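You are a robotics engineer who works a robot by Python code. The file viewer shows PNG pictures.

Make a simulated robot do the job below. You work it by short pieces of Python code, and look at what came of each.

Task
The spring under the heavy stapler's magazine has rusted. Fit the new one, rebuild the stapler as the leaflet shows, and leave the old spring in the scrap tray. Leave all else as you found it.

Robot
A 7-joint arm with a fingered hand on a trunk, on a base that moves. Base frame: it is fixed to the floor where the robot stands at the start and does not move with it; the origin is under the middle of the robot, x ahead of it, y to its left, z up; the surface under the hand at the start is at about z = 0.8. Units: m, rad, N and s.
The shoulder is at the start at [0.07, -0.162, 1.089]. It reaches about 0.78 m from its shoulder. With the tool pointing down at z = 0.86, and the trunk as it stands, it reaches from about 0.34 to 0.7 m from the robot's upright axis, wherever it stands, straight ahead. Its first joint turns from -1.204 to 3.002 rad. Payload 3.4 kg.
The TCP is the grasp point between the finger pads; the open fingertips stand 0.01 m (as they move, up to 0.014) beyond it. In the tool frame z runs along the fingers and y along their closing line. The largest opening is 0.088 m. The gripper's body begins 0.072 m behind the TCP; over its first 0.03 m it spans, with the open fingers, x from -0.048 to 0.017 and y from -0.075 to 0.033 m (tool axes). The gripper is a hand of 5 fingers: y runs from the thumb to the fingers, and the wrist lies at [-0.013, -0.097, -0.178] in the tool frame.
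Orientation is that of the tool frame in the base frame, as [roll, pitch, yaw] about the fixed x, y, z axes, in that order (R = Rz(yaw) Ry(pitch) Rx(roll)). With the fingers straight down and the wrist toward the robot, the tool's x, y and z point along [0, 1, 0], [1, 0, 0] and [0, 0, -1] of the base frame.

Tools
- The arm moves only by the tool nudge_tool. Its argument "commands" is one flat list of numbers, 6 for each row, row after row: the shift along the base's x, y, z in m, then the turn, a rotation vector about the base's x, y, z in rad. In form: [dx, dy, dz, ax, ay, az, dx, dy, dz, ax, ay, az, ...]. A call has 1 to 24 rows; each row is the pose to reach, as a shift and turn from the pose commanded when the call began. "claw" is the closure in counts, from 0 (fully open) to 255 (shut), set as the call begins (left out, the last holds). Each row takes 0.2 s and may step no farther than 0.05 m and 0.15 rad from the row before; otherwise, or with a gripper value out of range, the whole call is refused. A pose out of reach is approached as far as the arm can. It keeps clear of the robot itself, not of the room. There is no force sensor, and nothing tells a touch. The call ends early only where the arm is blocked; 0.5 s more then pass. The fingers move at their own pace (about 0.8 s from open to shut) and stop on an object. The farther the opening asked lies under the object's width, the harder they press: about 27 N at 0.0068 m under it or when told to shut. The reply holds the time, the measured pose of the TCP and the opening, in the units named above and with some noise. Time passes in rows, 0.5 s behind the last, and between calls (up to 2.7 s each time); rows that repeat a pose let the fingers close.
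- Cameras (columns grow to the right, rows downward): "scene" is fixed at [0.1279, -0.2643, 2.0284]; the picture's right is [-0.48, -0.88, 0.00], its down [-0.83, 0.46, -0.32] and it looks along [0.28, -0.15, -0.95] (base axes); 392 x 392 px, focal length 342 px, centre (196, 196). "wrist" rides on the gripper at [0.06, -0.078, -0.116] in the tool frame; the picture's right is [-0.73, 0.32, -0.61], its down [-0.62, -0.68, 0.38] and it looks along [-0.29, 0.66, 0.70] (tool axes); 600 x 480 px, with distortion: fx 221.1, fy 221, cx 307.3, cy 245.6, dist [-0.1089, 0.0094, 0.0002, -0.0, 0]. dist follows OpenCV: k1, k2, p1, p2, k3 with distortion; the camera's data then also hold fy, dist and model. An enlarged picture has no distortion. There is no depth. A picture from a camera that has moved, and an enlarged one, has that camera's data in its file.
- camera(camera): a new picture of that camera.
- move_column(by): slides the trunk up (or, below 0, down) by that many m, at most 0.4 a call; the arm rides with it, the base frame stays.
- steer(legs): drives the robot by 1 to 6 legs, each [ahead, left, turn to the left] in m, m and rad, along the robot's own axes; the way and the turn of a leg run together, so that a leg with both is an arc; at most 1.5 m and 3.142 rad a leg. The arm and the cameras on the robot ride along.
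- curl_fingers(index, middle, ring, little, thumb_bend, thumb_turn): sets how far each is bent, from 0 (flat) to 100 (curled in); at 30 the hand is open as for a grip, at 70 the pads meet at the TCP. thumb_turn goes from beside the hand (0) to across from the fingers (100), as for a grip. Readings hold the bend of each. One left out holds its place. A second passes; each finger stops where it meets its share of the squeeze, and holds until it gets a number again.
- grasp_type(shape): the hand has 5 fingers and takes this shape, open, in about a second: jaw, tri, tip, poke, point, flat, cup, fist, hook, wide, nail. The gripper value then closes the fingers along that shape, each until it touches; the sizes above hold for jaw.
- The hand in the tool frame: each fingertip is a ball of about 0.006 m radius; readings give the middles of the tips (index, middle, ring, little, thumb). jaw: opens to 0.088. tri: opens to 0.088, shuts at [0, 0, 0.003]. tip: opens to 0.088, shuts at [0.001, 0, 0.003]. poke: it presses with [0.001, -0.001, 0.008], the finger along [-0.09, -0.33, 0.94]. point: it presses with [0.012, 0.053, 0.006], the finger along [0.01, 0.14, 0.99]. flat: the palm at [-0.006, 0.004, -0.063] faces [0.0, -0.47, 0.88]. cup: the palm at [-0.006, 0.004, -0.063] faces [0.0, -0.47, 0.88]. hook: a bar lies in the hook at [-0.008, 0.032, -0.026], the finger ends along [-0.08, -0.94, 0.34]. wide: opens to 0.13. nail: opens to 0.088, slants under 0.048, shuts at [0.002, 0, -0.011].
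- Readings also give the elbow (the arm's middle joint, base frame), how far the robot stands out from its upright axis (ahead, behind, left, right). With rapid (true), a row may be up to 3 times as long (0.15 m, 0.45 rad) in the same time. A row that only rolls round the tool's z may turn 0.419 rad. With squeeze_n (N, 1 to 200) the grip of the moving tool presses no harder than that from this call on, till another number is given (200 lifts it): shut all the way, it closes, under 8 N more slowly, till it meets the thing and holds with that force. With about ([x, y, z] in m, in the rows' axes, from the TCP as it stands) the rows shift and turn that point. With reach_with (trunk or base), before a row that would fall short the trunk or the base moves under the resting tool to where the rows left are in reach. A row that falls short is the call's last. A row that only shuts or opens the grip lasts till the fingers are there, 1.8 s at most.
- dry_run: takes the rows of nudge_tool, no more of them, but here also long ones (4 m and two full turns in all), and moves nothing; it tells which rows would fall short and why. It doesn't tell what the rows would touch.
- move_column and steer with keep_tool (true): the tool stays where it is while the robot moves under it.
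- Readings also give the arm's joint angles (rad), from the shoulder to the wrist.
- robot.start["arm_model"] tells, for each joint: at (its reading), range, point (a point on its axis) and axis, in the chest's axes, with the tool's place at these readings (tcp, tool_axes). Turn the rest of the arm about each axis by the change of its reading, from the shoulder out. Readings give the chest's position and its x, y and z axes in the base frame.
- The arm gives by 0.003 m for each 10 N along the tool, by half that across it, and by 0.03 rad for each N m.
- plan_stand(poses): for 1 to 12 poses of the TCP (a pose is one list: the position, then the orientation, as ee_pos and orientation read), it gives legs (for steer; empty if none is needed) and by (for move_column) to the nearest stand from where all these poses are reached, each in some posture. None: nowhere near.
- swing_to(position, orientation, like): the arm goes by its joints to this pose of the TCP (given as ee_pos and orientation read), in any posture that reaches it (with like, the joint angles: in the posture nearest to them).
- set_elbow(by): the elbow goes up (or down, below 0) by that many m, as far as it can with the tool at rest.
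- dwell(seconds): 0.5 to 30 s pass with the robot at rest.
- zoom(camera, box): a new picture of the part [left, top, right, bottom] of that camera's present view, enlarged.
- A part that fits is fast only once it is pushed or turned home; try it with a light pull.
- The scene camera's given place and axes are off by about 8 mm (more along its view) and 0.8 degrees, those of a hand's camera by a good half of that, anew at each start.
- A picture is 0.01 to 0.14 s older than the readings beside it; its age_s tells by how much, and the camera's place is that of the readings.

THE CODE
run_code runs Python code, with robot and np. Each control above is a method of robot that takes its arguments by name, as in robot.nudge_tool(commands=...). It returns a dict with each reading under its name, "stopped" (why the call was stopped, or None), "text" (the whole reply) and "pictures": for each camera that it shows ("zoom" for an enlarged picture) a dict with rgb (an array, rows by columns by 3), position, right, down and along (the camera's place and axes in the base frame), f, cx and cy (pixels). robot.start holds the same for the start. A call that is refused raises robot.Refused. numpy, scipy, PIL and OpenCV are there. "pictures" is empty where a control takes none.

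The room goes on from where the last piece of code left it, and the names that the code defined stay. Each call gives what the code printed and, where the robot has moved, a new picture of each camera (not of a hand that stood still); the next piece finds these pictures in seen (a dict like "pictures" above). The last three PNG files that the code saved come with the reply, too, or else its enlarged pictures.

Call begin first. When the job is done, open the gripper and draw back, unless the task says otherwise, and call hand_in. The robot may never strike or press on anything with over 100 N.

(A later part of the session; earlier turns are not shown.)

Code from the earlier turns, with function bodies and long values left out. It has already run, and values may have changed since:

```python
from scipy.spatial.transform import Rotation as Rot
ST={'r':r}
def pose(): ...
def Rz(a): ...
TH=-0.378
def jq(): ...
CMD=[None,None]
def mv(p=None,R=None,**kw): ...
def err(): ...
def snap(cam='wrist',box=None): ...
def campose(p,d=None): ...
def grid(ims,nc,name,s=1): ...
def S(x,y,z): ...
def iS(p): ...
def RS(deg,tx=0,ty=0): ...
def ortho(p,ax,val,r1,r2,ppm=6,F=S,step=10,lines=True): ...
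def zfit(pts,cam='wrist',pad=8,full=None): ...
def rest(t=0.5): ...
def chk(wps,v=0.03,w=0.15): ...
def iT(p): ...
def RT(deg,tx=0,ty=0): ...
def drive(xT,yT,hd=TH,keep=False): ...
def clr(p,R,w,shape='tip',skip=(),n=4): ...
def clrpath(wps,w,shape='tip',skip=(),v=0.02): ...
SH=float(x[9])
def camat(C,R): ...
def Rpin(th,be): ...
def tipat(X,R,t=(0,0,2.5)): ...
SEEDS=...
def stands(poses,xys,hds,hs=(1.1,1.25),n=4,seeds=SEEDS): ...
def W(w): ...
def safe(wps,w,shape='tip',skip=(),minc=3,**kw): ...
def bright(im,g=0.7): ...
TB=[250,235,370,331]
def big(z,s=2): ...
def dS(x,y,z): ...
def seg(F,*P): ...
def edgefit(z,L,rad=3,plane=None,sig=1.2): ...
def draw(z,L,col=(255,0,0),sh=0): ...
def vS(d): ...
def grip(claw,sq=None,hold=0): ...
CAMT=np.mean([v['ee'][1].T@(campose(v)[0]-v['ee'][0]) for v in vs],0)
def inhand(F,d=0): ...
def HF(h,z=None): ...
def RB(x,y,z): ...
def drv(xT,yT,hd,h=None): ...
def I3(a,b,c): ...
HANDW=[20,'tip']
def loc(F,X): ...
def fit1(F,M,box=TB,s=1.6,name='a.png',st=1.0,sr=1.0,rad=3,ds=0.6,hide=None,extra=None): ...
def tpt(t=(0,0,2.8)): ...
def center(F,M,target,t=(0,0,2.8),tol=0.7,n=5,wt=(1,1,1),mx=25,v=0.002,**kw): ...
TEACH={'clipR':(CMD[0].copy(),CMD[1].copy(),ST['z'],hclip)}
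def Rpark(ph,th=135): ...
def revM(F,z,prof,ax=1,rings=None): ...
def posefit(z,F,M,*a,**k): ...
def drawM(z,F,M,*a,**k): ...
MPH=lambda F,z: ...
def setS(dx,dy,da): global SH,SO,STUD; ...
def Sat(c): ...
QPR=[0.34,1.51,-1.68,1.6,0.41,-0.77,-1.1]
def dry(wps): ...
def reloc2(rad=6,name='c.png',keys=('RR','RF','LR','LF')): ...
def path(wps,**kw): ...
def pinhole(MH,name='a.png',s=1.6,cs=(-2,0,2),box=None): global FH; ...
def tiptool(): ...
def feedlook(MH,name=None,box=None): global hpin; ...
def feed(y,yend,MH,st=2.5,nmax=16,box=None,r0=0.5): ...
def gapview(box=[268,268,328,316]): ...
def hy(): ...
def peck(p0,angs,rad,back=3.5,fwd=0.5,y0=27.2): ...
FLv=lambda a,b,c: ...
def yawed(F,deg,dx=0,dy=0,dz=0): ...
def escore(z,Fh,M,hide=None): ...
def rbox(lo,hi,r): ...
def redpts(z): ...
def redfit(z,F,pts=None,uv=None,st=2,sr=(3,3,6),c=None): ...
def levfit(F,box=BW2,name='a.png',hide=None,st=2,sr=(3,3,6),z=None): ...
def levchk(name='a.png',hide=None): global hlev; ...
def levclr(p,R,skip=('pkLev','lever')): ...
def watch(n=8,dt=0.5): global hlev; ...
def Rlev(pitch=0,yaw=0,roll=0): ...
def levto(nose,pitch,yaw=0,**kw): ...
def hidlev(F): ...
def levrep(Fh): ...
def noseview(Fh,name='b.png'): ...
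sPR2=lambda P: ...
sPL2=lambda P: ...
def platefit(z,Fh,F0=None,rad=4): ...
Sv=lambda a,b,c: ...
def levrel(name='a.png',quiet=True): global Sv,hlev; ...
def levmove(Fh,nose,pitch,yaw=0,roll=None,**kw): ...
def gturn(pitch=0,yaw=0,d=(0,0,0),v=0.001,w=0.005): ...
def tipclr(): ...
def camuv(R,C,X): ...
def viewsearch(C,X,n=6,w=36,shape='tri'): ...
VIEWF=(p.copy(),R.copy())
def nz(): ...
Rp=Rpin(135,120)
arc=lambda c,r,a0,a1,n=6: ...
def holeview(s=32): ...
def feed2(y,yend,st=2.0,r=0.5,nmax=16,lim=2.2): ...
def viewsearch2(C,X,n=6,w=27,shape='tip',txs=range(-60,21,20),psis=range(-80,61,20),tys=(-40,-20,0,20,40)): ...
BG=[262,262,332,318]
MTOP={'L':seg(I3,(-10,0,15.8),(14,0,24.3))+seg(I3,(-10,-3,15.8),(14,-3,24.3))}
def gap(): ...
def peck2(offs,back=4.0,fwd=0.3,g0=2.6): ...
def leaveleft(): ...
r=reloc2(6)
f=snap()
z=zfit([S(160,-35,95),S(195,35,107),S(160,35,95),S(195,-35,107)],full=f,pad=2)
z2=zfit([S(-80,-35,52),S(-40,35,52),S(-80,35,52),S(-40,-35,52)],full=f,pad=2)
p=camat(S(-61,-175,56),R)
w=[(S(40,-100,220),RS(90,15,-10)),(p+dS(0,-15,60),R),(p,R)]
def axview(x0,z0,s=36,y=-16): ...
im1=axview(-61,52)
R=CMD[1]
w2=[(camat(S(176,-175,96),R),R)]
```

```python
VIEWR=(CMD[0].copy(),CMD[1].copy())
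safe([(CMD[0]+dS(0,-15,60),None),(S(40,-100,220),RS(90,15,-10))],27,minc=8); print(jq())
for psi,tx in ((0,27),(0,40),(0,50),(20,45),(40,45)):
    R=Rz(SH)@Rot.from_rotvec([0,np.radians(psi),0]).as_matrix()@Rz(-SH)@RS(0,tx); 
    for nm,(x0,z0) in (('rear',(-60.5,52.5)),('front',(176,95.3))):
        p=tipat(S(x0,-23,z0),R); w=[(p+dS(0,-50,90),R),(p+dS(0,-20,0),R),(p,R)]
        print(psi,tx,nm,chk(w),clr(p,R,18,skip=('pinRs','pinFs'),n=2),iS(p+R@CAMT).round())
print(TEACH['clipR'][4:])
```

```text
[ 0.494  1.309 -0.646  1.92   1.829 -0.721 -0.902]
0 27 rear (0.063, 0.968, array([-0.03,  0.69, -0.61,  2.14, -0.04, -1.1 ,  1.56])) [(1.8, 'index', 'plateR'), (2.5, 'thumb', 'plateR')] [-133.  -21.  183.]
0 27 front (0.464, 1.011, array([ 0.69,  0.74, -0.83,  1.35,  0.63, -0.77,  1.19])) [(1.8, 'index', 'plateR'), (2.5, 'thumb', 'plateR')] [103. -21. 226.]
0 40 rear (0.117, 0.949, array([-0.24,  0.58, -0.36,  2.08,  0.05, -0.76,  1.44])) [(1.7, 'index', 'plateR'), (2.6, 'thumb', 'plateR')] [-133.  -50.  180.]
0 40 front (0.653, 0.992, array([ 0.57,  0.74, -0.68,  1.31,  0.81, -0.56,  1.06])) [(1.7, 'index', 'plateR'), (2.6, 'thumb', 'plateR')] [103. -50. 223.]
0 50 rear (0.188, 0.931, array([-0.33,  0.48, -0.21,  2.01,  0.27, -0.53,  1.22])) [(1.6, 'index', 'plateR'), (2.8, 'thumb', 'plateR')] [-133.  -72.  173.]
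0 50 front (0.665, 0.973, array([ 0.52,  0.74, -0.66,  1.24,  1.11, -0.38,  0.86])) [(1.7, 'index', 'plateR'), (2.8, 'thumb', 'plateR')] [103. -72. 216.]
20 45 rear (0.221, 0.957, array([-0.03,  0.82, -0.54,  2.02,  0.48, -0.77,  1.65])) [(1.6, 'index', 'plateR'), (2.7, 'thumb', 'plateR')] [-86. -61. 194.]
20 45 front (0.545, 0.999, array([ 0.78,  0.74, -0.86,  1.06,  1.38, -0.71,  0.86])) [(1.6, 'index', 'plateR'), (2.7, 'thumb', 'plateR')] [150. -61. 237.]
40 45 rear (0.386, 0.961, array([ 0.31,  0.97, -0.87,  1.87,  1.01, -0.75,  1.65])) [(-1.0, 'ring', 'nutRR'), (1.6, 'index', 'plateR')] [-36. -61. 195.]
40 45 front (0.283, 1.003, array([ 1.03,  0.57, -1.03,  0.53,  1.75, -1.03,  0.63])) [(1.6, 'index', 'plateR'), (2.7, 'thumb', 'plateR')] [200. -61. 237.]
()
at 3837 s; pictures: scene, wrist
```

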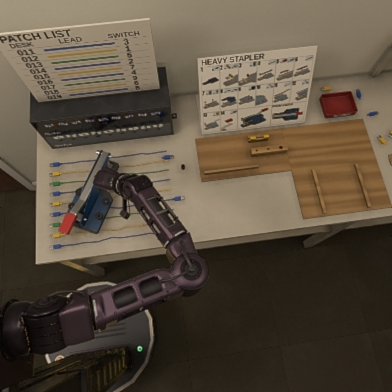

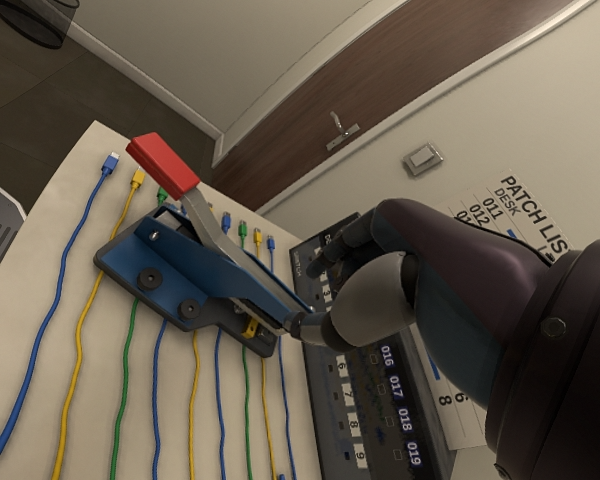

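```python
def Rtip(psi,tx): return Rz(SH)@Rot.from_rotvec([0,np.radians(psi),0]).as_matrix()@Rz(-SH)@RS(0,tx)
R=Rtip(25,45); p=tipat(S(-59,-23,52.5),R); w=[(p+dS(0,-50,90),R),(p+dS(0,-15,0),R)]; print(chk(w+[(p,R)]),clrpath(w,20),clr(p,R,20,n=5),dry(w+[(p,R)])[:60])
safe(w,20,claw=W(20),v=0.025); HANDW[0]=20; rest(); print(jq())
TIPP=[(-49.5,2.7),(-46.5,4),(-42.5,4),(-42.5,2.5),(-40.8,2.5)]
MTIP=lambda F,z:revM(F,z,[(t+44.5,r) for t,r in TIPP])
Ft=Sat((-58.6,-19.8,52.5)); Fh=fit1(Ft,MTIP,box=TB,s=2,sr=0.1,st=1.2,rad=4,name=None); print(ST['fit'],iS(Fh(0,0,0)),loc(Fh,tpt())); grid([bright(ST['zb']['rgb'])],1,'a.png')
```

```text
(0.26, 0.959, array([ 0.05,  0.87, -0.62,  1.99,  0.6 , -0.77,  1.67])) (6.7, 'index', 'nutRR') [(1.6, 'index', 'plateR'), (2.6, 'thumb', 'pinRs'), (2.7, 'thumb', 'plateR'), (5.5, 'ring', 'nutRR'), (5.6, 'index', 'mag')] every row is in reach
fingertips at the last pose, as now be
[ 0.082  0.967 -0.721  2.005  0.567 -0.695  1.784]
[-2.5 -1.5  0.9 -0.   0.   0. ] [-61.089  -21.3459  53.4404] [ -3.5811 -15.8082  -2.193 ]
at 3843 s; pictures: scene, wrist, a.png
```

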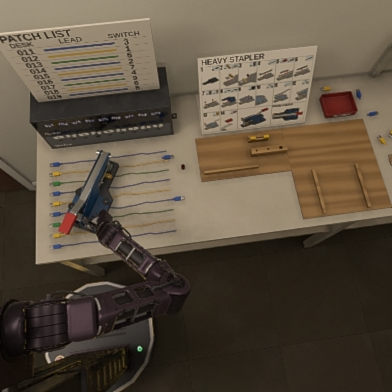

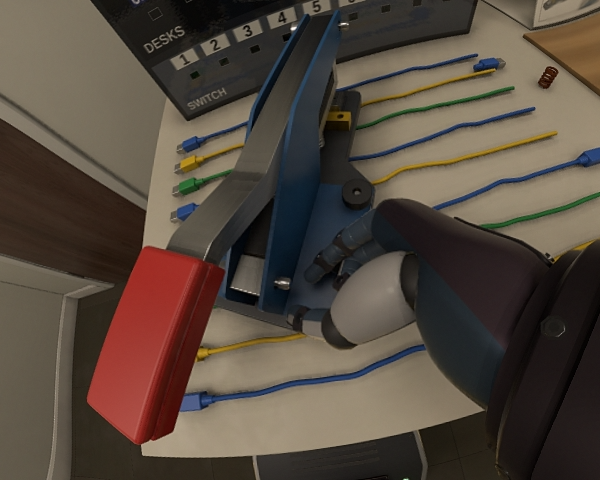

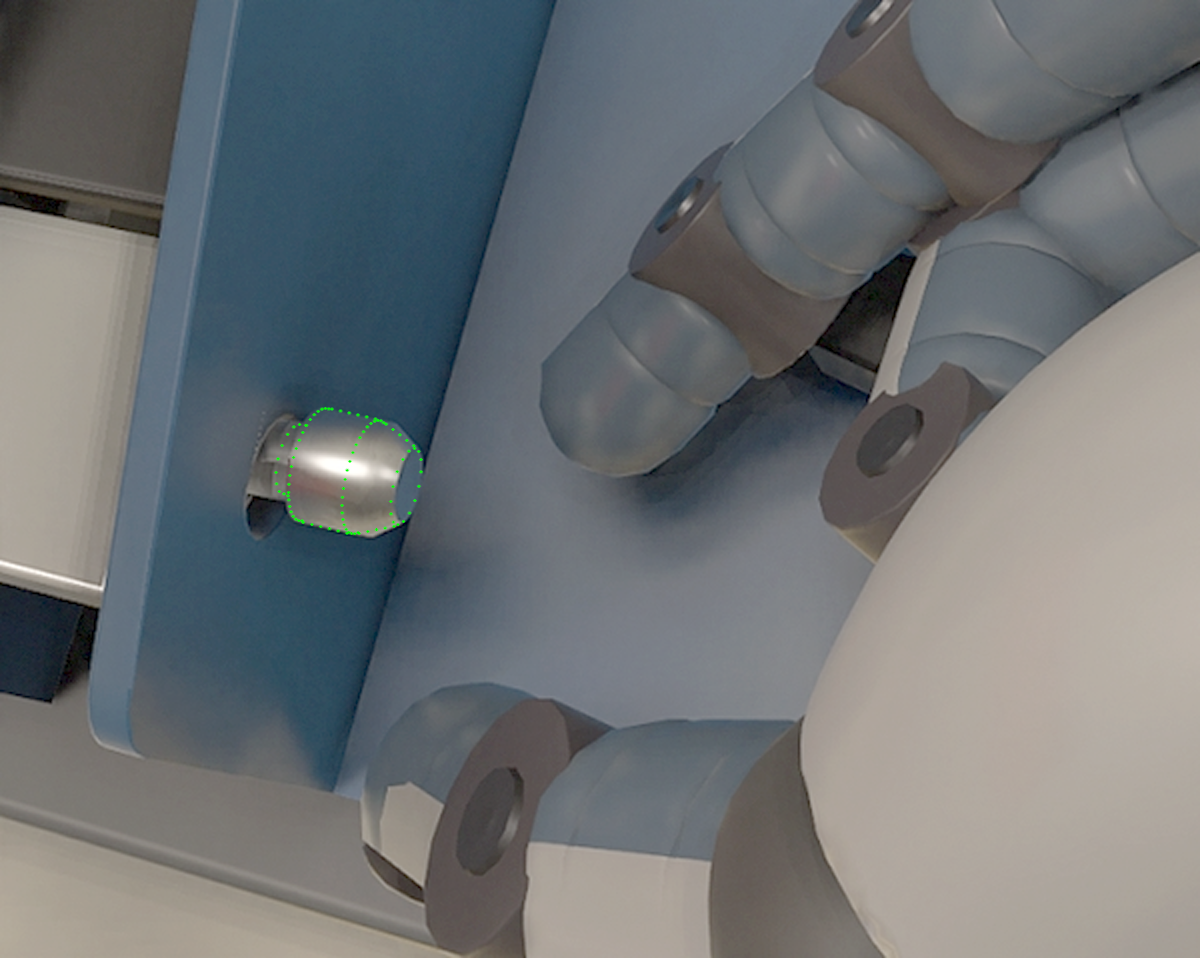

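```python
Ft=Fh; Fh=center(Ft,MTIP,(0,-8,0),t=(0,0,2.6),n=2,box=TB,sr=0.1,st=0.7,name=None); Fh=center(Fh,MTIP,(0,-2.5,0),t=(0,0,2.6),n=4,tol=0.6,box=TB,sr=0.1,st=0.6,name=None,v=0.001); print(iS(Fh(0,0,0)),vS(err()[0]))
BT=[262,265,332,321]
def tv(): return bright(snap('wrist',BT)['rgb']).copy()
ims=[tv()]; grip(255,sq=12); HANDW[0]=6; ims.append(tv()); grid(ims,2,'a.png',1.2); print(vS(err()[0]))
```

```text
c 0 [ -3.5 -15.8  -2.6] [-0.1 -0.1  0.5 -0.   0.   0. ]
  c 1 [ 2.3 -8.1 -1. ] [-0.4 -0.1  0.6 -0.  -0.   0. ]
  c 0 [ 2.3 -8.  -1.4] [-0.  -0.1  0.4 -0.   0.   0. ]
  c 1 [ 0.7 -2.8  1.6] [ 0.5  0.3  0.4 -0.   0.  -0. ]
  c 2 [-0.7 -2.  -0.5] [-0.1 -1.1 -0.  -0.   0.   0. ]
  c 3 [ 0.4 -2.5 -1.6] [ 1.  -0.2  0.3  0.   0.   0. ]
[-60.4421 -21.6362  54.2768] [-1.8 -0.1 -1.1]
grip 0.005 [71.0, 97.0, 99.0, 100.0, 73.0, 100.0] [[0.0018, 0.0035, 0.0017], [-0.0082, -0.0024, -0.0451], [-0.0011, -0.0045, 0.0011]]
[-1.5 -1.7 -1. ]
at 3849 s; pictures: scene, wrist, a.png
```

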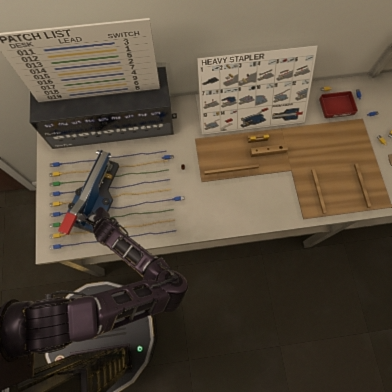

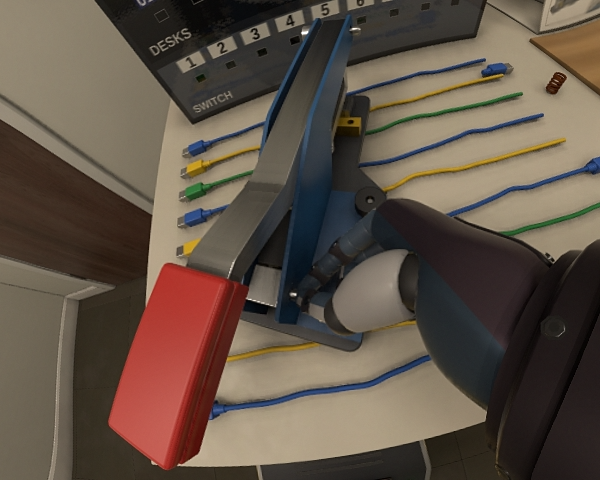

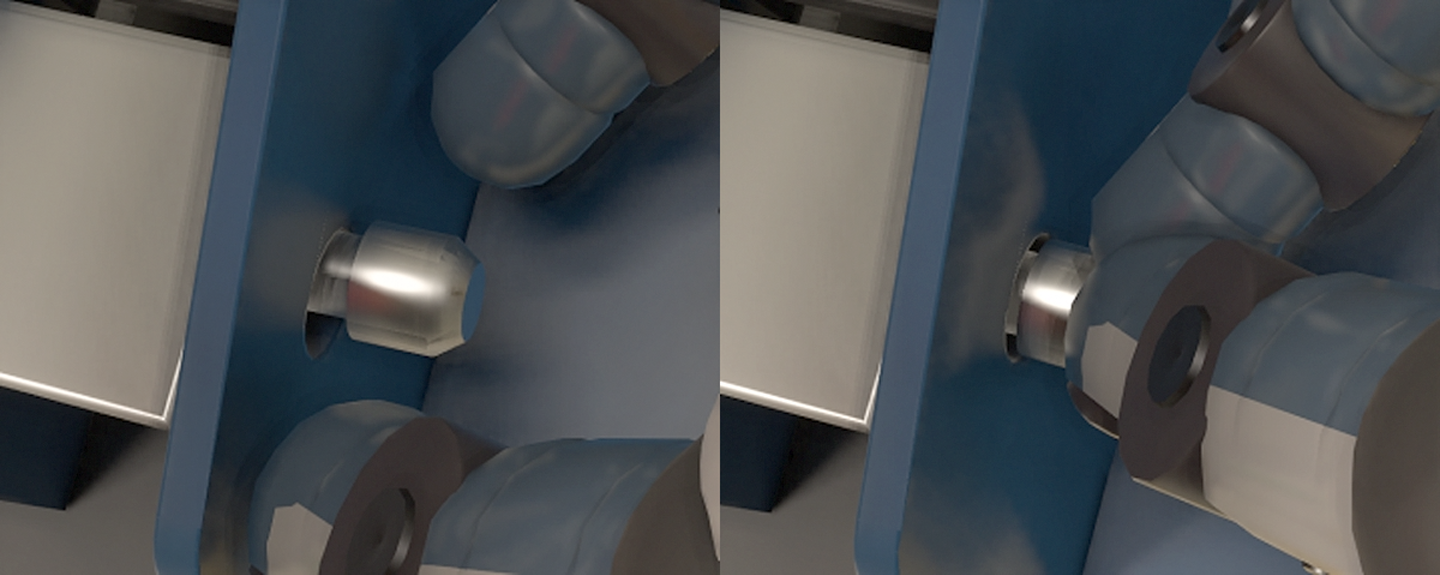

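```python
mv(claw=W(20),hold=1); HANDW[0]=20; ims=[tv()]; RtipR=CMD[1].copy(); ptipR=CMD[0].copy(); mv(CMD[0]+dS(0,-15,0),v=0.004)
p,R=VIEWR; w=[(CMD[0]+dS(0,-40,80),None),(S(40,-100,220),RS(90,15,-10)),(p+dS(0,-15,60),R),(p,R)]; print(chk(w),clrpath(w,20)); safe(w,20,minc=5,v=0.025); rest(); print(jq()); im1=axview(-61,52,s=29); grid([ims[0][:,:,:],im1],2,'a.png')
```

```text
(0.281, 0.92, array([-0.07,  0.34,  0.22,  1.47,  1.97, -1.12, -2.42])) (19.4, 'index', 'pinRs')
[-0.099  0.581 -0.094  1.482  2.36  -0.873 -2.616]
[ -63.2 -173.    53.3]
at 3859 s; pictures: scene, wrist, a.png
```

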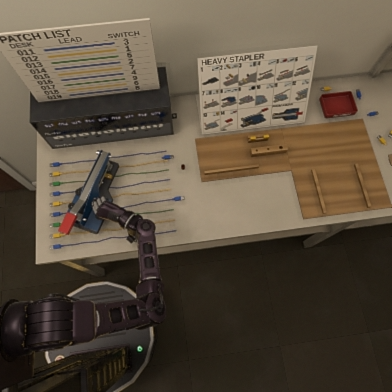

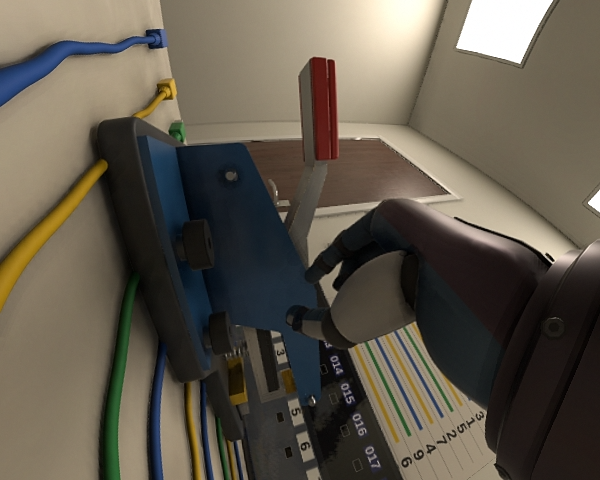

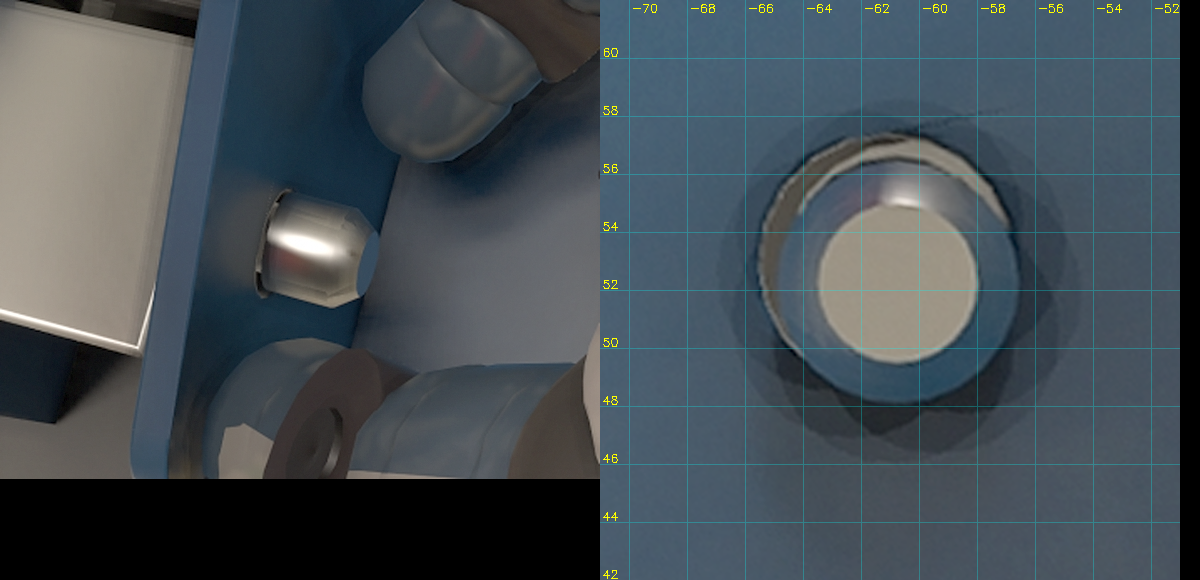

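```python
safe([(CMD[0]+dS(0,-15,60),None),(S(40,-100,220),RS(90,15,-10))],20,minc=8); print(jq())
drv(0.165,0.0,15,1.28); p,R=VIEWF; p=camat(S(176,-175,96),R)
w=[(S(150,-60,260),RS(90,15,-10)),(p+[0,0,0.06],R),(p,R)]; print(chk(w),clrpath(w,20)); safe(w,20,minc=8); rest(); grid([axview(175.5,95.5)],1,'a.png')
```

```text
[ 0.548  1.323 -0.712  1.911  1.868 -0.707 -0.929]
base [ 0.1584 -0.0591 -0.107 ] T [0.169  0.0035]
(0.469, 0.96, array([ 0.46,  0.28,  0.17,  0.89,  1.87, -0.95, -2.52])) (40.3, 'thumb', 'switch')
[ 177.9 -175.7   95.1]
at 3870 s; pictures: scene, wrist, a.png
```

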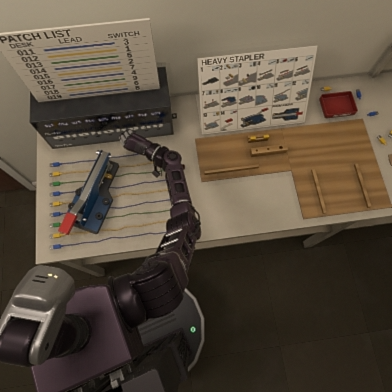

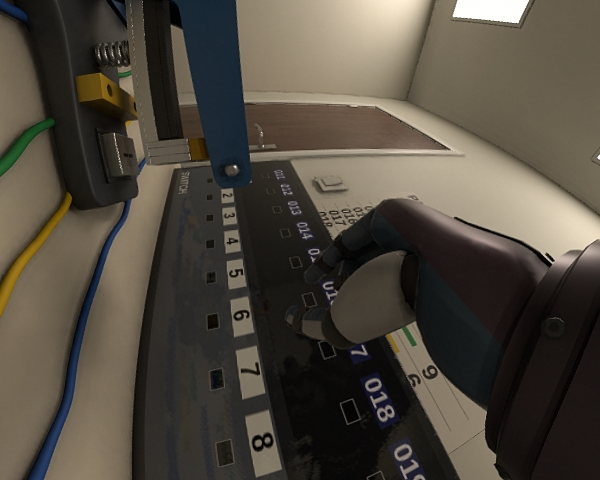

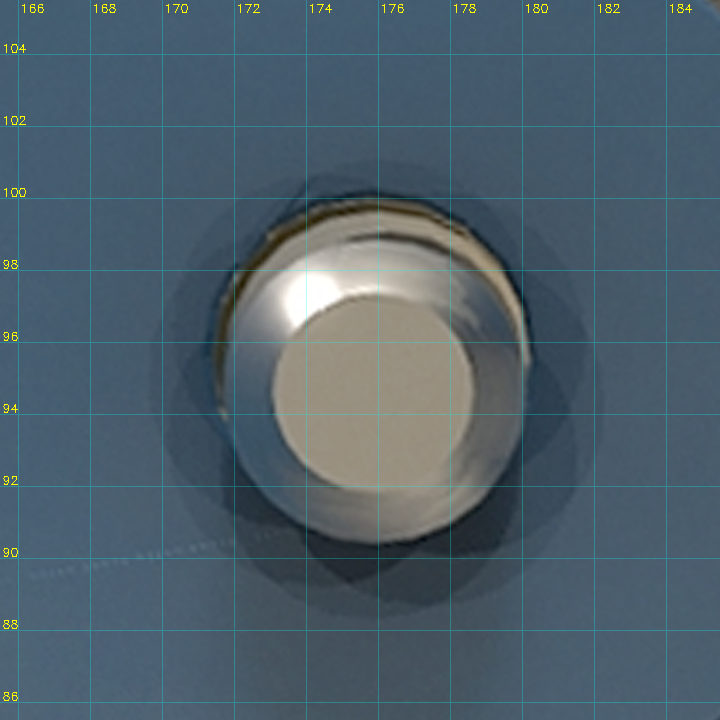

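```python
safe([(CMD[0]+[0,0,0.06],None),(S(150,-60,260),RS(90,15,-10)),(S(60,-60,260),RS(90,0,0)),(RB(0.42,-0.33,1.07),RT(50,0,0))],20,minc=8); print(jq())
for tx in (-10,-20):
    R=RS(0,tx); P=[(tipat(S(176,25,95.3),R),R),(tipat(S(176,45,170),R),R)]; print('front',tx,clr(*P[0],14,skip=('pinFs',),n=3)); stands(P,[(0.17,y) for y in (0.2,0.3,0.4,0.5)],[-10,10,25],hs=(1.28,),n=3,seeds=SEEDS[:1]+SEEDS[3:5])
for psi,tx in ((0,-30),(0,-40),(20,-35)):
    R=Rtip(psi,tx); P=[(tipat(S(-61,25,52.5),R),R),(tipat(S(-61,70,150),R),R)]; print('rear',psi,tx,clr(*P[0],14,skip=('pinRs',),n=4)); stands(P,[(x,y) for x in (0.08,0.17) for y in (0.3,0.4,0.5,0.6)],[-10,10,25],hs=(1.28,),n=3,seeds=SEEDS[:1]+SEEDS[3:5])
```

```text
[ 0.791  1.559 -0.899  1.969  1.676 -0.846 -0.257]
front -10 [(3.9, 'index', 'plateL'), (4.2, 'thumb', 'plateL'), (8.1, 'index', 'lever')]
    (0.38, 0.17, 0.4, 25, 1.28, [1.02, 1.26, -1.6, 1.19, 0.8, -0.82, 1.31])
    (0.32, 0.17, 0.4, 10, 1.28, [1.13, 0.89, -1.57, 1.03, 0.77, -0.9, 1.16])
    (0.29, 0.17, 0.5, 25, 1.28, [0.94, 1.26, -1.58, 0.83, 1.14, -0.55, 0.88])
front -20 [(3.8, 'index', 'plateL'), (4.3, 'thumb', 'plateL'), (8.1, 'index', 'lever')]
    (0.28, 0.17, 0.5, 25, 1.28, [0.97, 1.2, -1.59, 0.81, 0.95, -0.71, 0.95])
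    (0.23, 0.17, 0.4, 25, 1.28, [1.06, 1.18, -1.64, 1.14, 0.75, -0.98, 1.25])
    (0.21, 0.17, 0.4, 10, 1.28, [1.16, 0.79, -1.64, 0.95, 0.72, -1.02, 1.12])
rear 0 -30 [(-5.8, 'little', 'lever'), (3.0, 'ring', 'lever'), (3.7, 'index', 'plateL'), (4.5, 'thumb', 'plateL')]
    (0.16, 0.08, 0.6, 25, 1.28, [0.8, 1.39, -1.7, 1.39, 0.52, -0.96, 1.52])
    (0.14, 0.17, 0.6, 25, 1.28, [0.64, 1.54, -1.74, 1.73, 0.32, -1.05, 1.82])
    (0.08, 0.08, 0.6, -10, 1.28, [1.08, 0.61, -1.68, 1.04, 0.47, -1.09, 1.1])
rear 0 -40 [(3.7, 'index', 'plateL'), (4.6, 'thumb', 'plateL'), (4.7, 'little', 'lever'), (7.7, 'index', 'mag')]
    (0.0, 0.08, 0.6, 25, 1.28, [0.83, 1.3, -1.73, 1.34, 0.52, -1.13, 1.44])
rear 20 -35 [(-0.6, 'little', 'lever'), (2.0, 'ring', 'plateL'), (3.7, 'index', 'plateL'), (4.6, 'thumb', 'plateL')]
    (0.11, 0.17, 0.6, 25, 1.28, [0.76, 1.5, -1.7, 1.54, 0.83, -0.98, 1.18])
    (0.1, 0.08, 0.6, 25, 1.28, [0.9, 1.29, -1.7, 1.1, 1.03, -0.98, 0.85])
    (0.05, 0.08, 0.6, 10, 1.28, [1.07, 0.95, -1.71, 0.97, 0.95, -1.09, 0.75])
at 3874 s; pictures: scene, wrist
```

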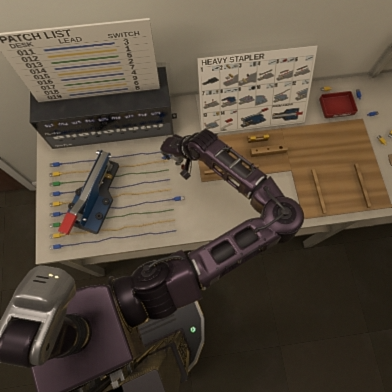

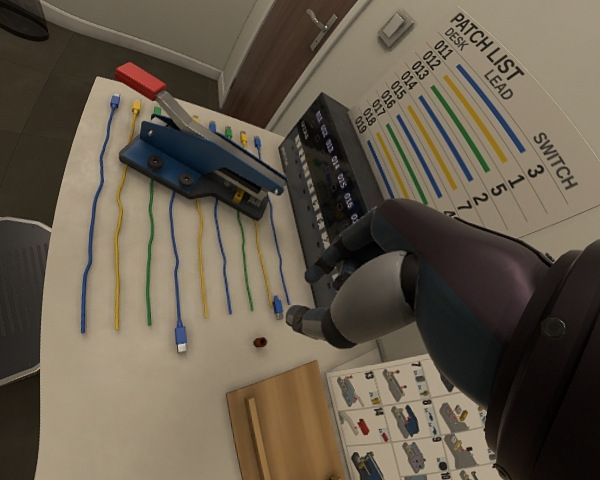

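```python
for be in (135,150,165):
    R=Rpin(135,be); P=[(tipat(S(-61,25,52.5),R),R),(tipat(S(-50,70,150),R),R)]; print('rear',be,clr(*P[0],27,skip=('pinRs',),n=4)); stands(P,[(x,y) for x in (0.42,0.5,0.58,0.64) for y in (0.72,0.76,0.79)],[-10,0,10],hs=(1.3,),n=3,seeds=[QPR])
for be in (120,135):
    R=Rpin(135,be); print('front',be,clr(tipat(S(176,25,95),R),R,27,skip=('pinFs',),n=4),clr(tipat(S(176,42,95),R),R,27,skip=('pinFs',),n=2))
```

```text
rear 135 [(3.6, 'index', 'plateL'), (4.7, 'thumb', 'plateL'), (7.8, 'index', 'mag'), (8.9, 'thumb', 'mag')]
    (0.62, 0.5, 0.79, 10, 1.3, [-0.06, 1.54, -1.55, 1.48, 0.72, -0.53, -1.11])
    (0.6, 0.64, 0.79, 10, 1.3, [-0.36, 1.43, -1.7, 1.44, -0.12, -0.46, -0.13])
    (0.58, 0.58, 0.79, 10, 1.3, [-0.23, 1.5, -1.64, 1.49, 0.25, -0.45, -0.56])
rear 150 [(3.6, 'index', 'plateL'), (4.7, 'thumb', 'plateL'), (8.4, 'index', 'mag'), (8.7, 'thumb', 'mag')]
    (0.63, 0.58, 0.79, 10, 1.3, [-0.16, 1.51, -1.61, 1.41, 1.06, -0.44, -1.52])
    (0.62, 0.64, 0.79, 10, 1.3, [-0.28, 1.46, -1.68, 1.39, 0.71, -0.31, -1.11])
    (0.59, 0.64, 0.79, 0, 1.3, [-0.09, 1.53, -1.58, 1.47, 0.87, -0.55, -1.5])
rear 165 [(3.6, 'index', 'plateL'), (4.7, 'thumb', 'plateL'), (8.7, 'thumb', 'mag'), (9.2, 'index', 'mag')]
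    (0.63, 0.64, 0.76, 10, 1.3, [-0.2, 1.47, -1.63, 1.42, 1.3, -0.52, -1.83])
    (0.59, 0.58, 0.76, 10, 1.3, [-0.06, 1.49, -1.58, 1.41, 1.39, -0.7, -1.96])
    (0.55, 0.64, 0.79, 10, 1.3, [-0.23, 1.44, -1.63, 1.27, 1.51, -0.49, -2.07])
front 120 [(4.0, 'index', 'plateL'), (6.0, 'thumb', 'plateL'), (7.7, 'index', 'mag'), (9.9, 'index', 'lever')] [(19.5, 'wrist', 'switch'), (20.8, 'index', 'plateL')]
front 135 [(2.1, 'wrist', 'switch'), (3.6, 'index', 'plateL'), (5.5, 'thumb', 'plateL'), (7.6, 'index', 'mag')] [(-5.2, 'wrist', 'switch'), (15.9, 'palm', 'switch')]
at 3874 s; pictures: none, as the robot has not moved
```

```python
safe([(RB(0.36,-0.48,1.07),Rpark(45))],20,claw=W(27)); HANDW[0]=27
drv(0.16,0.79,10,1.3); safe([(RB(0.03,-0.62,1.04),Rp)],27,v=0.03); print(jq())
drv(0.58,0.77,10,1.3); print(jq(),iS(pose()[0]))
R=Rpin(135,160); w=[(S(-30,80,190),Rp),(tipat(S(-50,70,150),R),R),(tipat(S(-61,44,56),R),R)]; print(chk(w+[(tipat(S(-61,23,52),R),R)]),clrpath(w,27)); safe(w,27,v=0.025); rest()
FpR=Sat((-61,28,52.5)); Fh=fit1(FpR,MPH,box=TB,sr=0.3,st=1.2,rad=4,name=None,s=2); print(ST['fit'],loc(Fh,tpt())); grid([bright(ST['zb']['rgb'])],1,'a.png')
```

```text
base [ 0.4341  0.6911 -0.198 ] T [0.1484 0.8025]
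base [ 0.4409  0.6777 -0.196 ] T [0.1597 0.7926]
[-0.195  2.154 -1.48   2.093  0.244 -0.55  -0.461]
base [ 0.8233  0.4982 -0.196 ] T [0.5813 0.7669]
[-0.194  2.154 -1.482  2.091  0.243 -0.546 -0.461] [ 54.8382  78.2149 239.2   ]
(0.342, 0.956, array([-0.33,  1.52, -1.36,  1.45,  1.28, -0.61, -1.81])) (12.4, 'index', 'pinRs')
[ 2.  -0.7  0.3  0.1 -0.  -0.3] [-0.0215 15.6313  2.9497]
at 3894 s; pictures: scene, wrist, a.png
```

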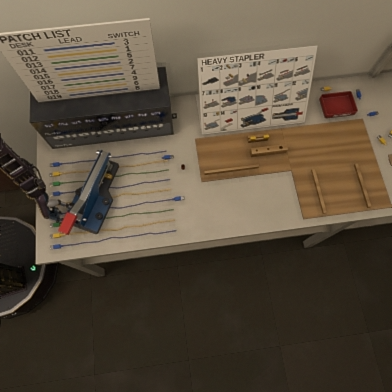

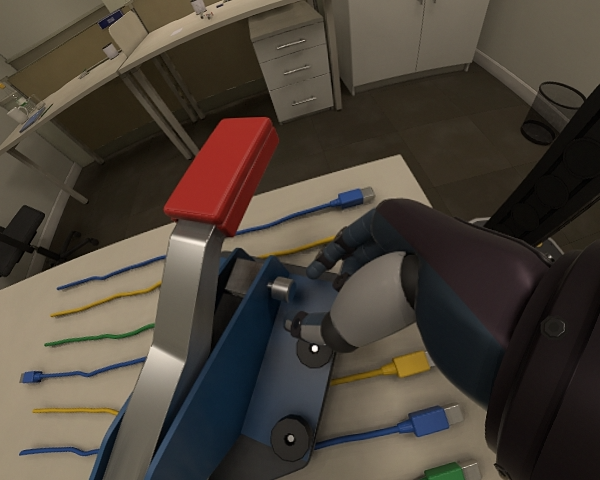

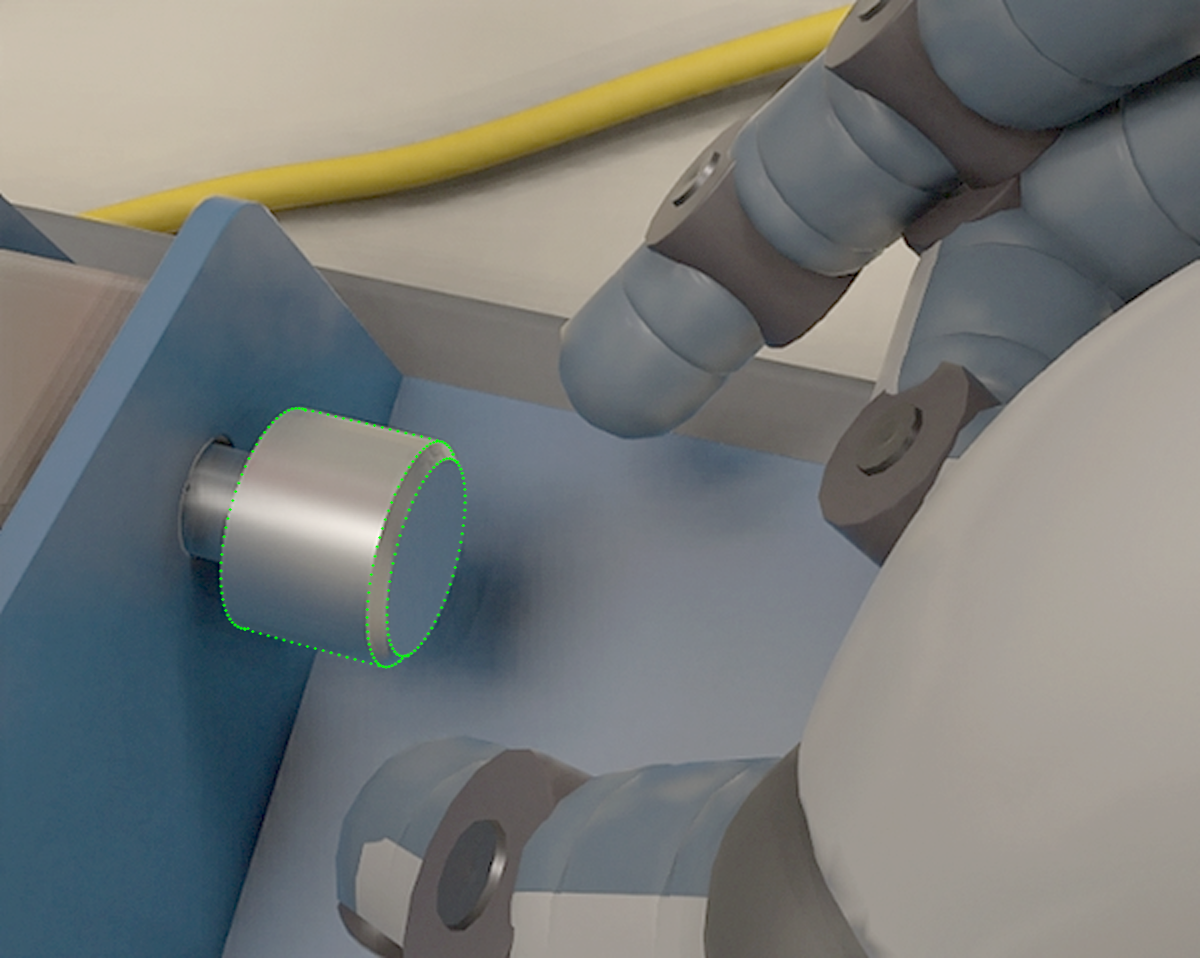

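```python
Fh=center(Fh,MPH,(0,8,0),n=2,box=TB,sr=0.3,st=0.7,name=None); Fh=center(Fh,MPH,(0,1.5,0),box=TB,sr=0.3,st=0.7,tol=0.5,n=5,name=None,v=0.001); e0=vS(err()[0])
grip(255,sq=18); HANDW[0]=14; Fh=fit1(Fh,MPH,box=TB,sr=0.3,st=0.7,name=None); hpin=inhand(Fh); print(loc(Fh,tpt()),e0,vS(err()[0]))
def gap(c=8,L0=None):
    z=snap('wrist',BG); ST['z']=z; Fh,x=posefit(z,HF(hpin,z),MPH,0.6,1.0,rad=2)
    o=Fh(0,0,0); L=[(o+dS(*(a-[0,c,0])),o+dS(*(b-[0,c,0]))) for a,b in (L0 or MTOP['L'])]; d=edgefit(z,L,rad=2.6,plane=(dS(0,1000,0),dS(1,0,0)))
    zb=big(z,0.7); zb['rgb']=bright(zb['rgb']).copy(); drawM(zb,Fh,MPH); draw(zb,L,sh=d); ST['zb']=zb
    return round(float(c-6-vS(d)[1]),1)
BG=[256,258,332,319]; g=gap(10.5); ims=[ST['zb']['rgb']]; print(g); p0=CMD[0].copy(); mv(p0+dS(0.5,0,-2),v=0.001)
for dy in (1.5,3,4.2,5.4,6.4):
    mv(p0+dS(0.5,-dy,-2),v=0.001); g=gap(max(6,6+g-1.2)); e=vS(err()[0]); ims.append(ST['zb']['rgb']); print(dy,g,e)
    if e[1]-e0[1]>2.5: break
grid(ims,3,'a.png')
```

```text
c 0 [-0.1 15.6  2.9] [ 0.   0.   0.   0.  -0.  -0.1]
  c 1 [0.3 9.3 0.5] [-1.6  1.1 -0.2  0.   0.  -0.2]
  c 0 [0.3 9.3 0.5] [-0.  -0.  -0.   0.   0.  -0.1]
  c 1 [-0.4  0.9  0. ] [ 0.1 -0.4  0.4  0.  -0.  -0.2]
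  c 2 [-1.   1.5 -0.3] [ 1.  -0.8 -0.3  0.   0.  -0.2]
  c 3 [-0.4  1.5  0.1] [ 0.2 -0.2 -0.1  0.  -0.  -0.1]
grip 0.0089 [65.0, 100.0, 100.0, 100.0, 64.0, 100.0] [[0.0008, 0.0099, 0.003], [-0.0066, -0.0025, -0.0477], [0.0001, -0.0122, 0.0025]]
[-0.0122  1.6907  0.082 ] [-2.7 -1.3 -0.8] [-2.9 -1.4 -0.9]
4.7
1.5 5.3 [-2.8 -0.3  0.8]
3 4.5 [-0.9  1.4 -0.5]
at 3902 s; pictures: scene, wrist, a.png
```

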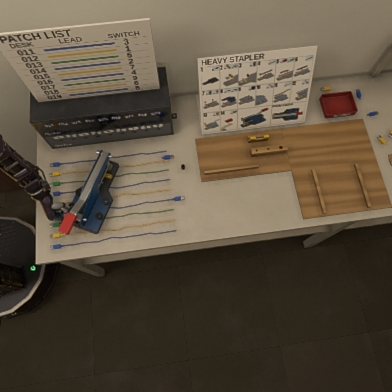

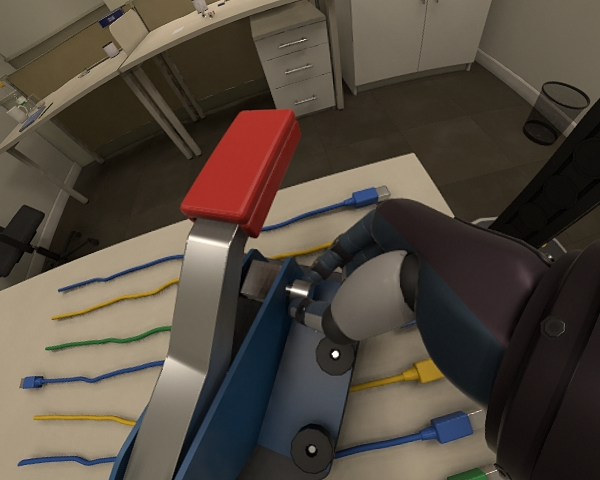

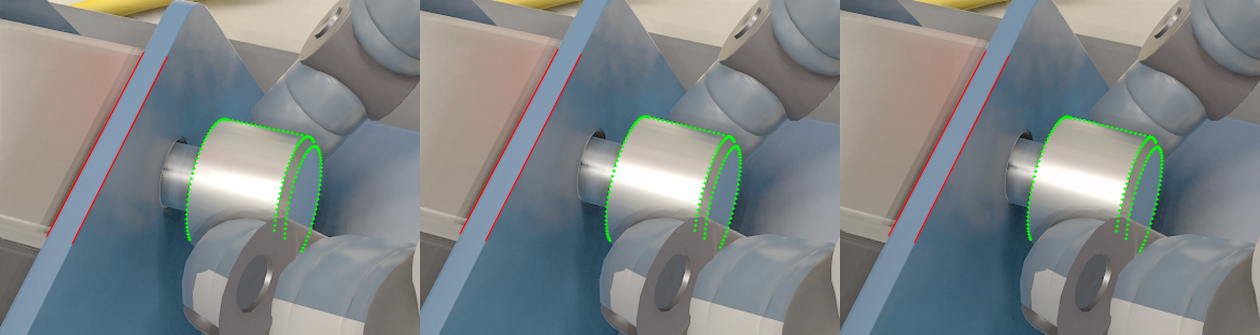

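```python
ims=[]
for dy in (4.2,5.4,6.6,7.6):
    mv(p0+dS(0.0,-dy,-2),v=0.001); g=gap(max(6,6+g-0.8)); e=vS(err()[0]); ims.append(ST['zb']['rgb']); print(dy,g,e)
    if e[1]>3.0: break
grid(ims,4,'a.png')
```

```text
4.2 3.5 [-0.8  2.   0.8]
5.4 3.3 [-0.9  2.2  0. ]
6.6 3.3 [-1.1  3.1  0.1]
at 3904 s; pictures: scene, wrist, a.png
```

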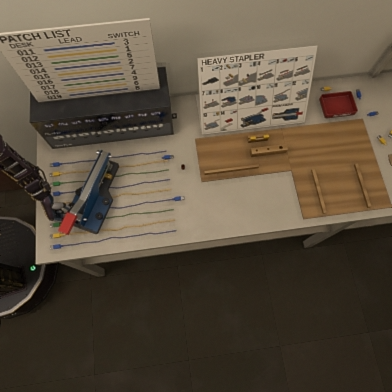

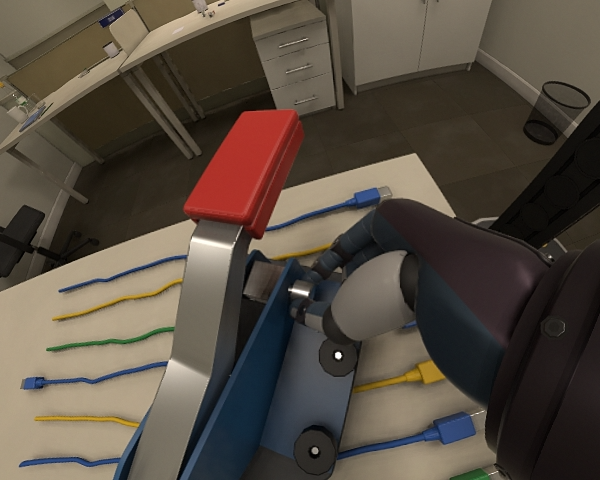

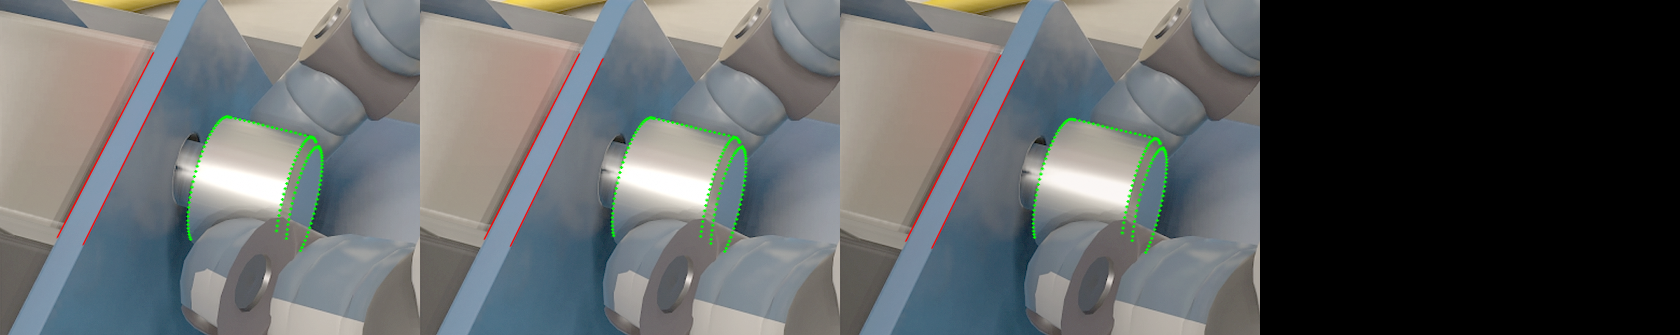

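```python
R0=CMD[1].copy(); c0=p0+R0@np.array([0,0,0.0028])
def pose_(dx,dy,dz,yaw=0,pitch=0):
    Q=Rot.from_rotvec(Rz(SH)@np.radians([pitch,0,yaw])).as_matrix(); return (c0+dS(dx,dy,dz)+Q@(p0-c0),Q@R0)
def sweep(dz,dx=-1,yl=-4.2,yp=-6.0,A=5):
    path([pose_(dx,yl+1.2,dz),pose_(dx,yl,dz),pose_(dx,yl,dz,A),pose_(dx,yl,dz,-A),pose_(dx,yl,dz,0)],v=0.001,w=0.02)
    mv(*pose_(dx,yp,dz),v=0.001); g=gap(8.5); print(dz,dx,g,vS(err()[0])); return g
ims=[]
for dz in (-2,-4,-0.5):
    g=sweep(dz); ims.append(ST['zb']['rgb'])
    if g<2.0: break
mv(CMD[0]+dS(0,1.5,0),v=0.001); grid(ims,4,'a.png')
```

```text
-2 -1 0.1 [-0.2 -0.2  0.4]
at 3911 s; pictures: scene, wrist, a.png
```

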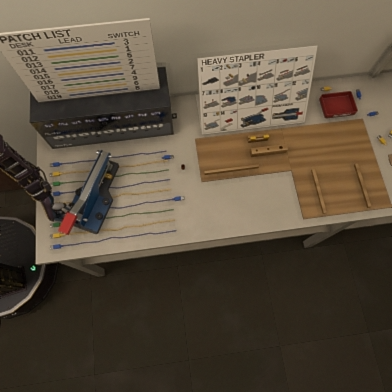

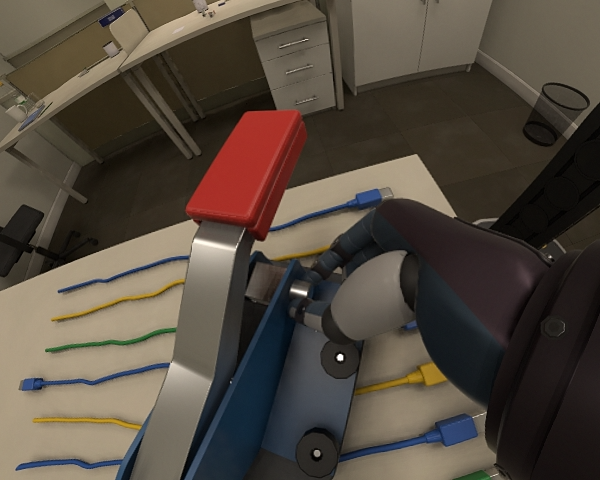

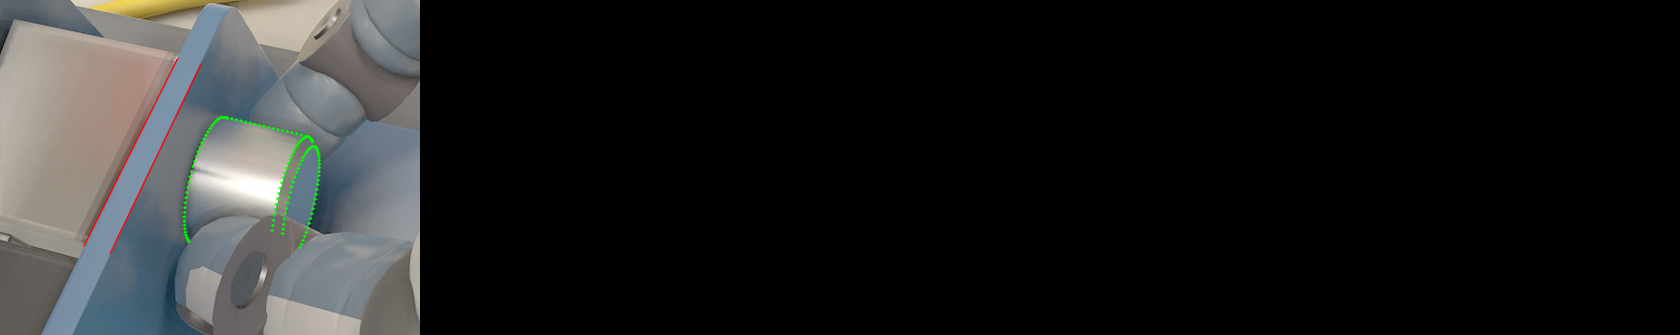

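```python
mv(*pose_(-1,-6.2,-1),v=0.001); mv(*pose_(-1,-7.3,-0.7),v=0.001); print(gap(6.5),vS(err()[0])); ims=[ST['zb']['rgb']]
mv(*pose_(-1,-6.4,-0.7),v=0.001); mv(claw=W(27),hold=1); HANDW[0]=27; print(gap(6.5)); ims.append(ST['zb']['rgb']); rest(8); print(gap(6.5)); ims.append(ST['zb']['rgb']); grid(ims,3,'a.png',1.3)
```

```text
0.1 [-0.4  0.8 -0.8]
-0.2
-0.2
at 3922 s; pictures: scene, wrist, a.png
```

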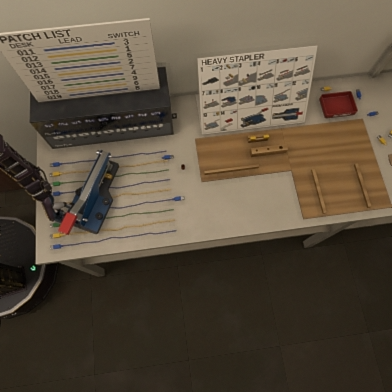

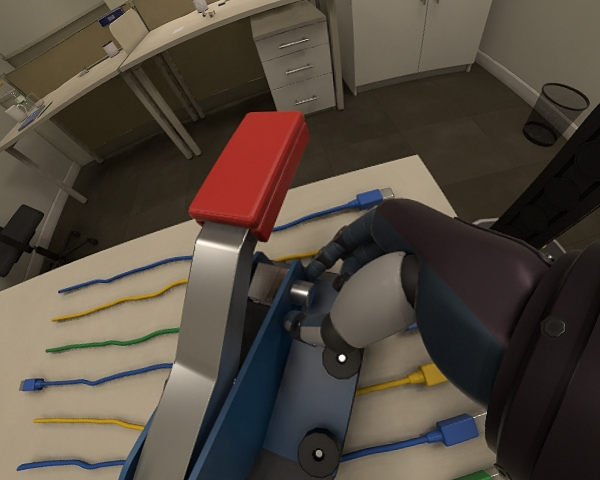

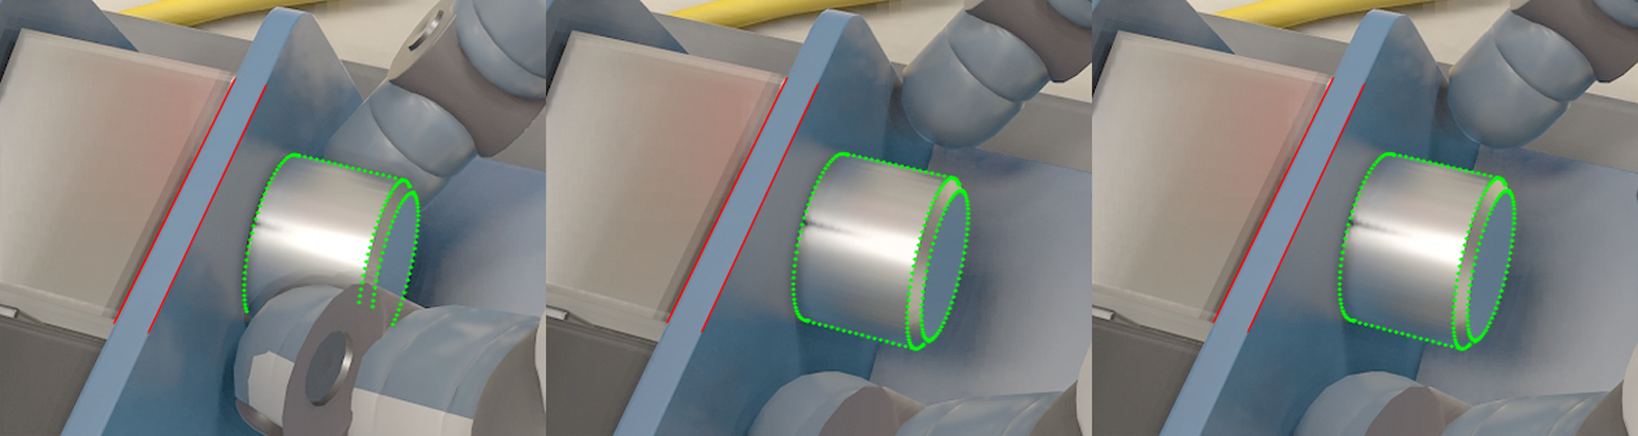

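```python
mv(CMD[0]+dS(0,18,0),v=0.004); R=Rpin(135,110)
w=[(CMD[0]+dS(0,20,50),None),(S(-10,80,170),Rp),(S(130,70,160),R),(tipat(S(174,44,97),R),R)]; print(chk(w+[(tipat(S(176,23,95),R),R)]),clrpath(w,27)); safe(w,27,v=0.025); rest()
FpF=Sat((176,25.5,95.3)); Fh=fit1(FpF,MPH,box=TB,sr=0.3,st=1.2,rad=4,name=None,s=2); print(ST['fit'],loc(Fh,tpt()))
Fh=center(Fh,MPH,(0,8,0),n=2,box=TB,sr=0.3,st=0.7,name=None); Fh=center(Fh,MPH,(0,1.8,0),box=TB,sr=0.3,st=0.7,tol=0.5,n=5,name=None,v=0.001); hpin=inhand(Fh); e0=vS(err()[0])
LTF=seg(I3,(-22,0,11.9),(2,0,11.9))+seg(I3,(-22,-3,11.9),(2,-3,11.9)); print(gap(8,LTF),e0); grid([ST['zb']['rgb']],1,'a.png',2)
```

```text
(0.418, 0.981, array([-0.15,  1.54, -1.24,  1.21,  0.53, -0.45, -0.89])) (11.3, 'index', 'pinFs')
[ 0.1  0.4  1.5  0.1  0.  -0.1] [-2.2092 18.634   0.3428]
  c 0 [-2.2 18.6  0.2] [-0.1  0.   0.1  0.1 -0.  -0.1]
  c 1 [1.  7.9 2.1] [ 0.  -0.8  0.1  0.1  0.  -0.1]
  c 0 [0.9 7.9 2.1] [ 0.1 -0.  -0.1  0.1 -0.  -0. ]
  c 1 [-0.1  2.  -0.6] [ 0.3  1.4 -1.4  0.1 -0.  -0. ]
  c 2 [ 0.6  1.8 -0.4] [ 0.9  1.4 -0.7  0.  -0.  -0. ]
  c 3 [-0.1  1.3 -0.1] [-0.5  0.9 -1.   0.1 -0.  -0. ]
  c 4 [0.6 1.3 0.2] [ 1.2  0.6 -0.7  0.   0.  -0. ]
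2.1 [-0.4 -1.6  0.4]
at 3933 s; pictures: scene, wrist, a.png
```

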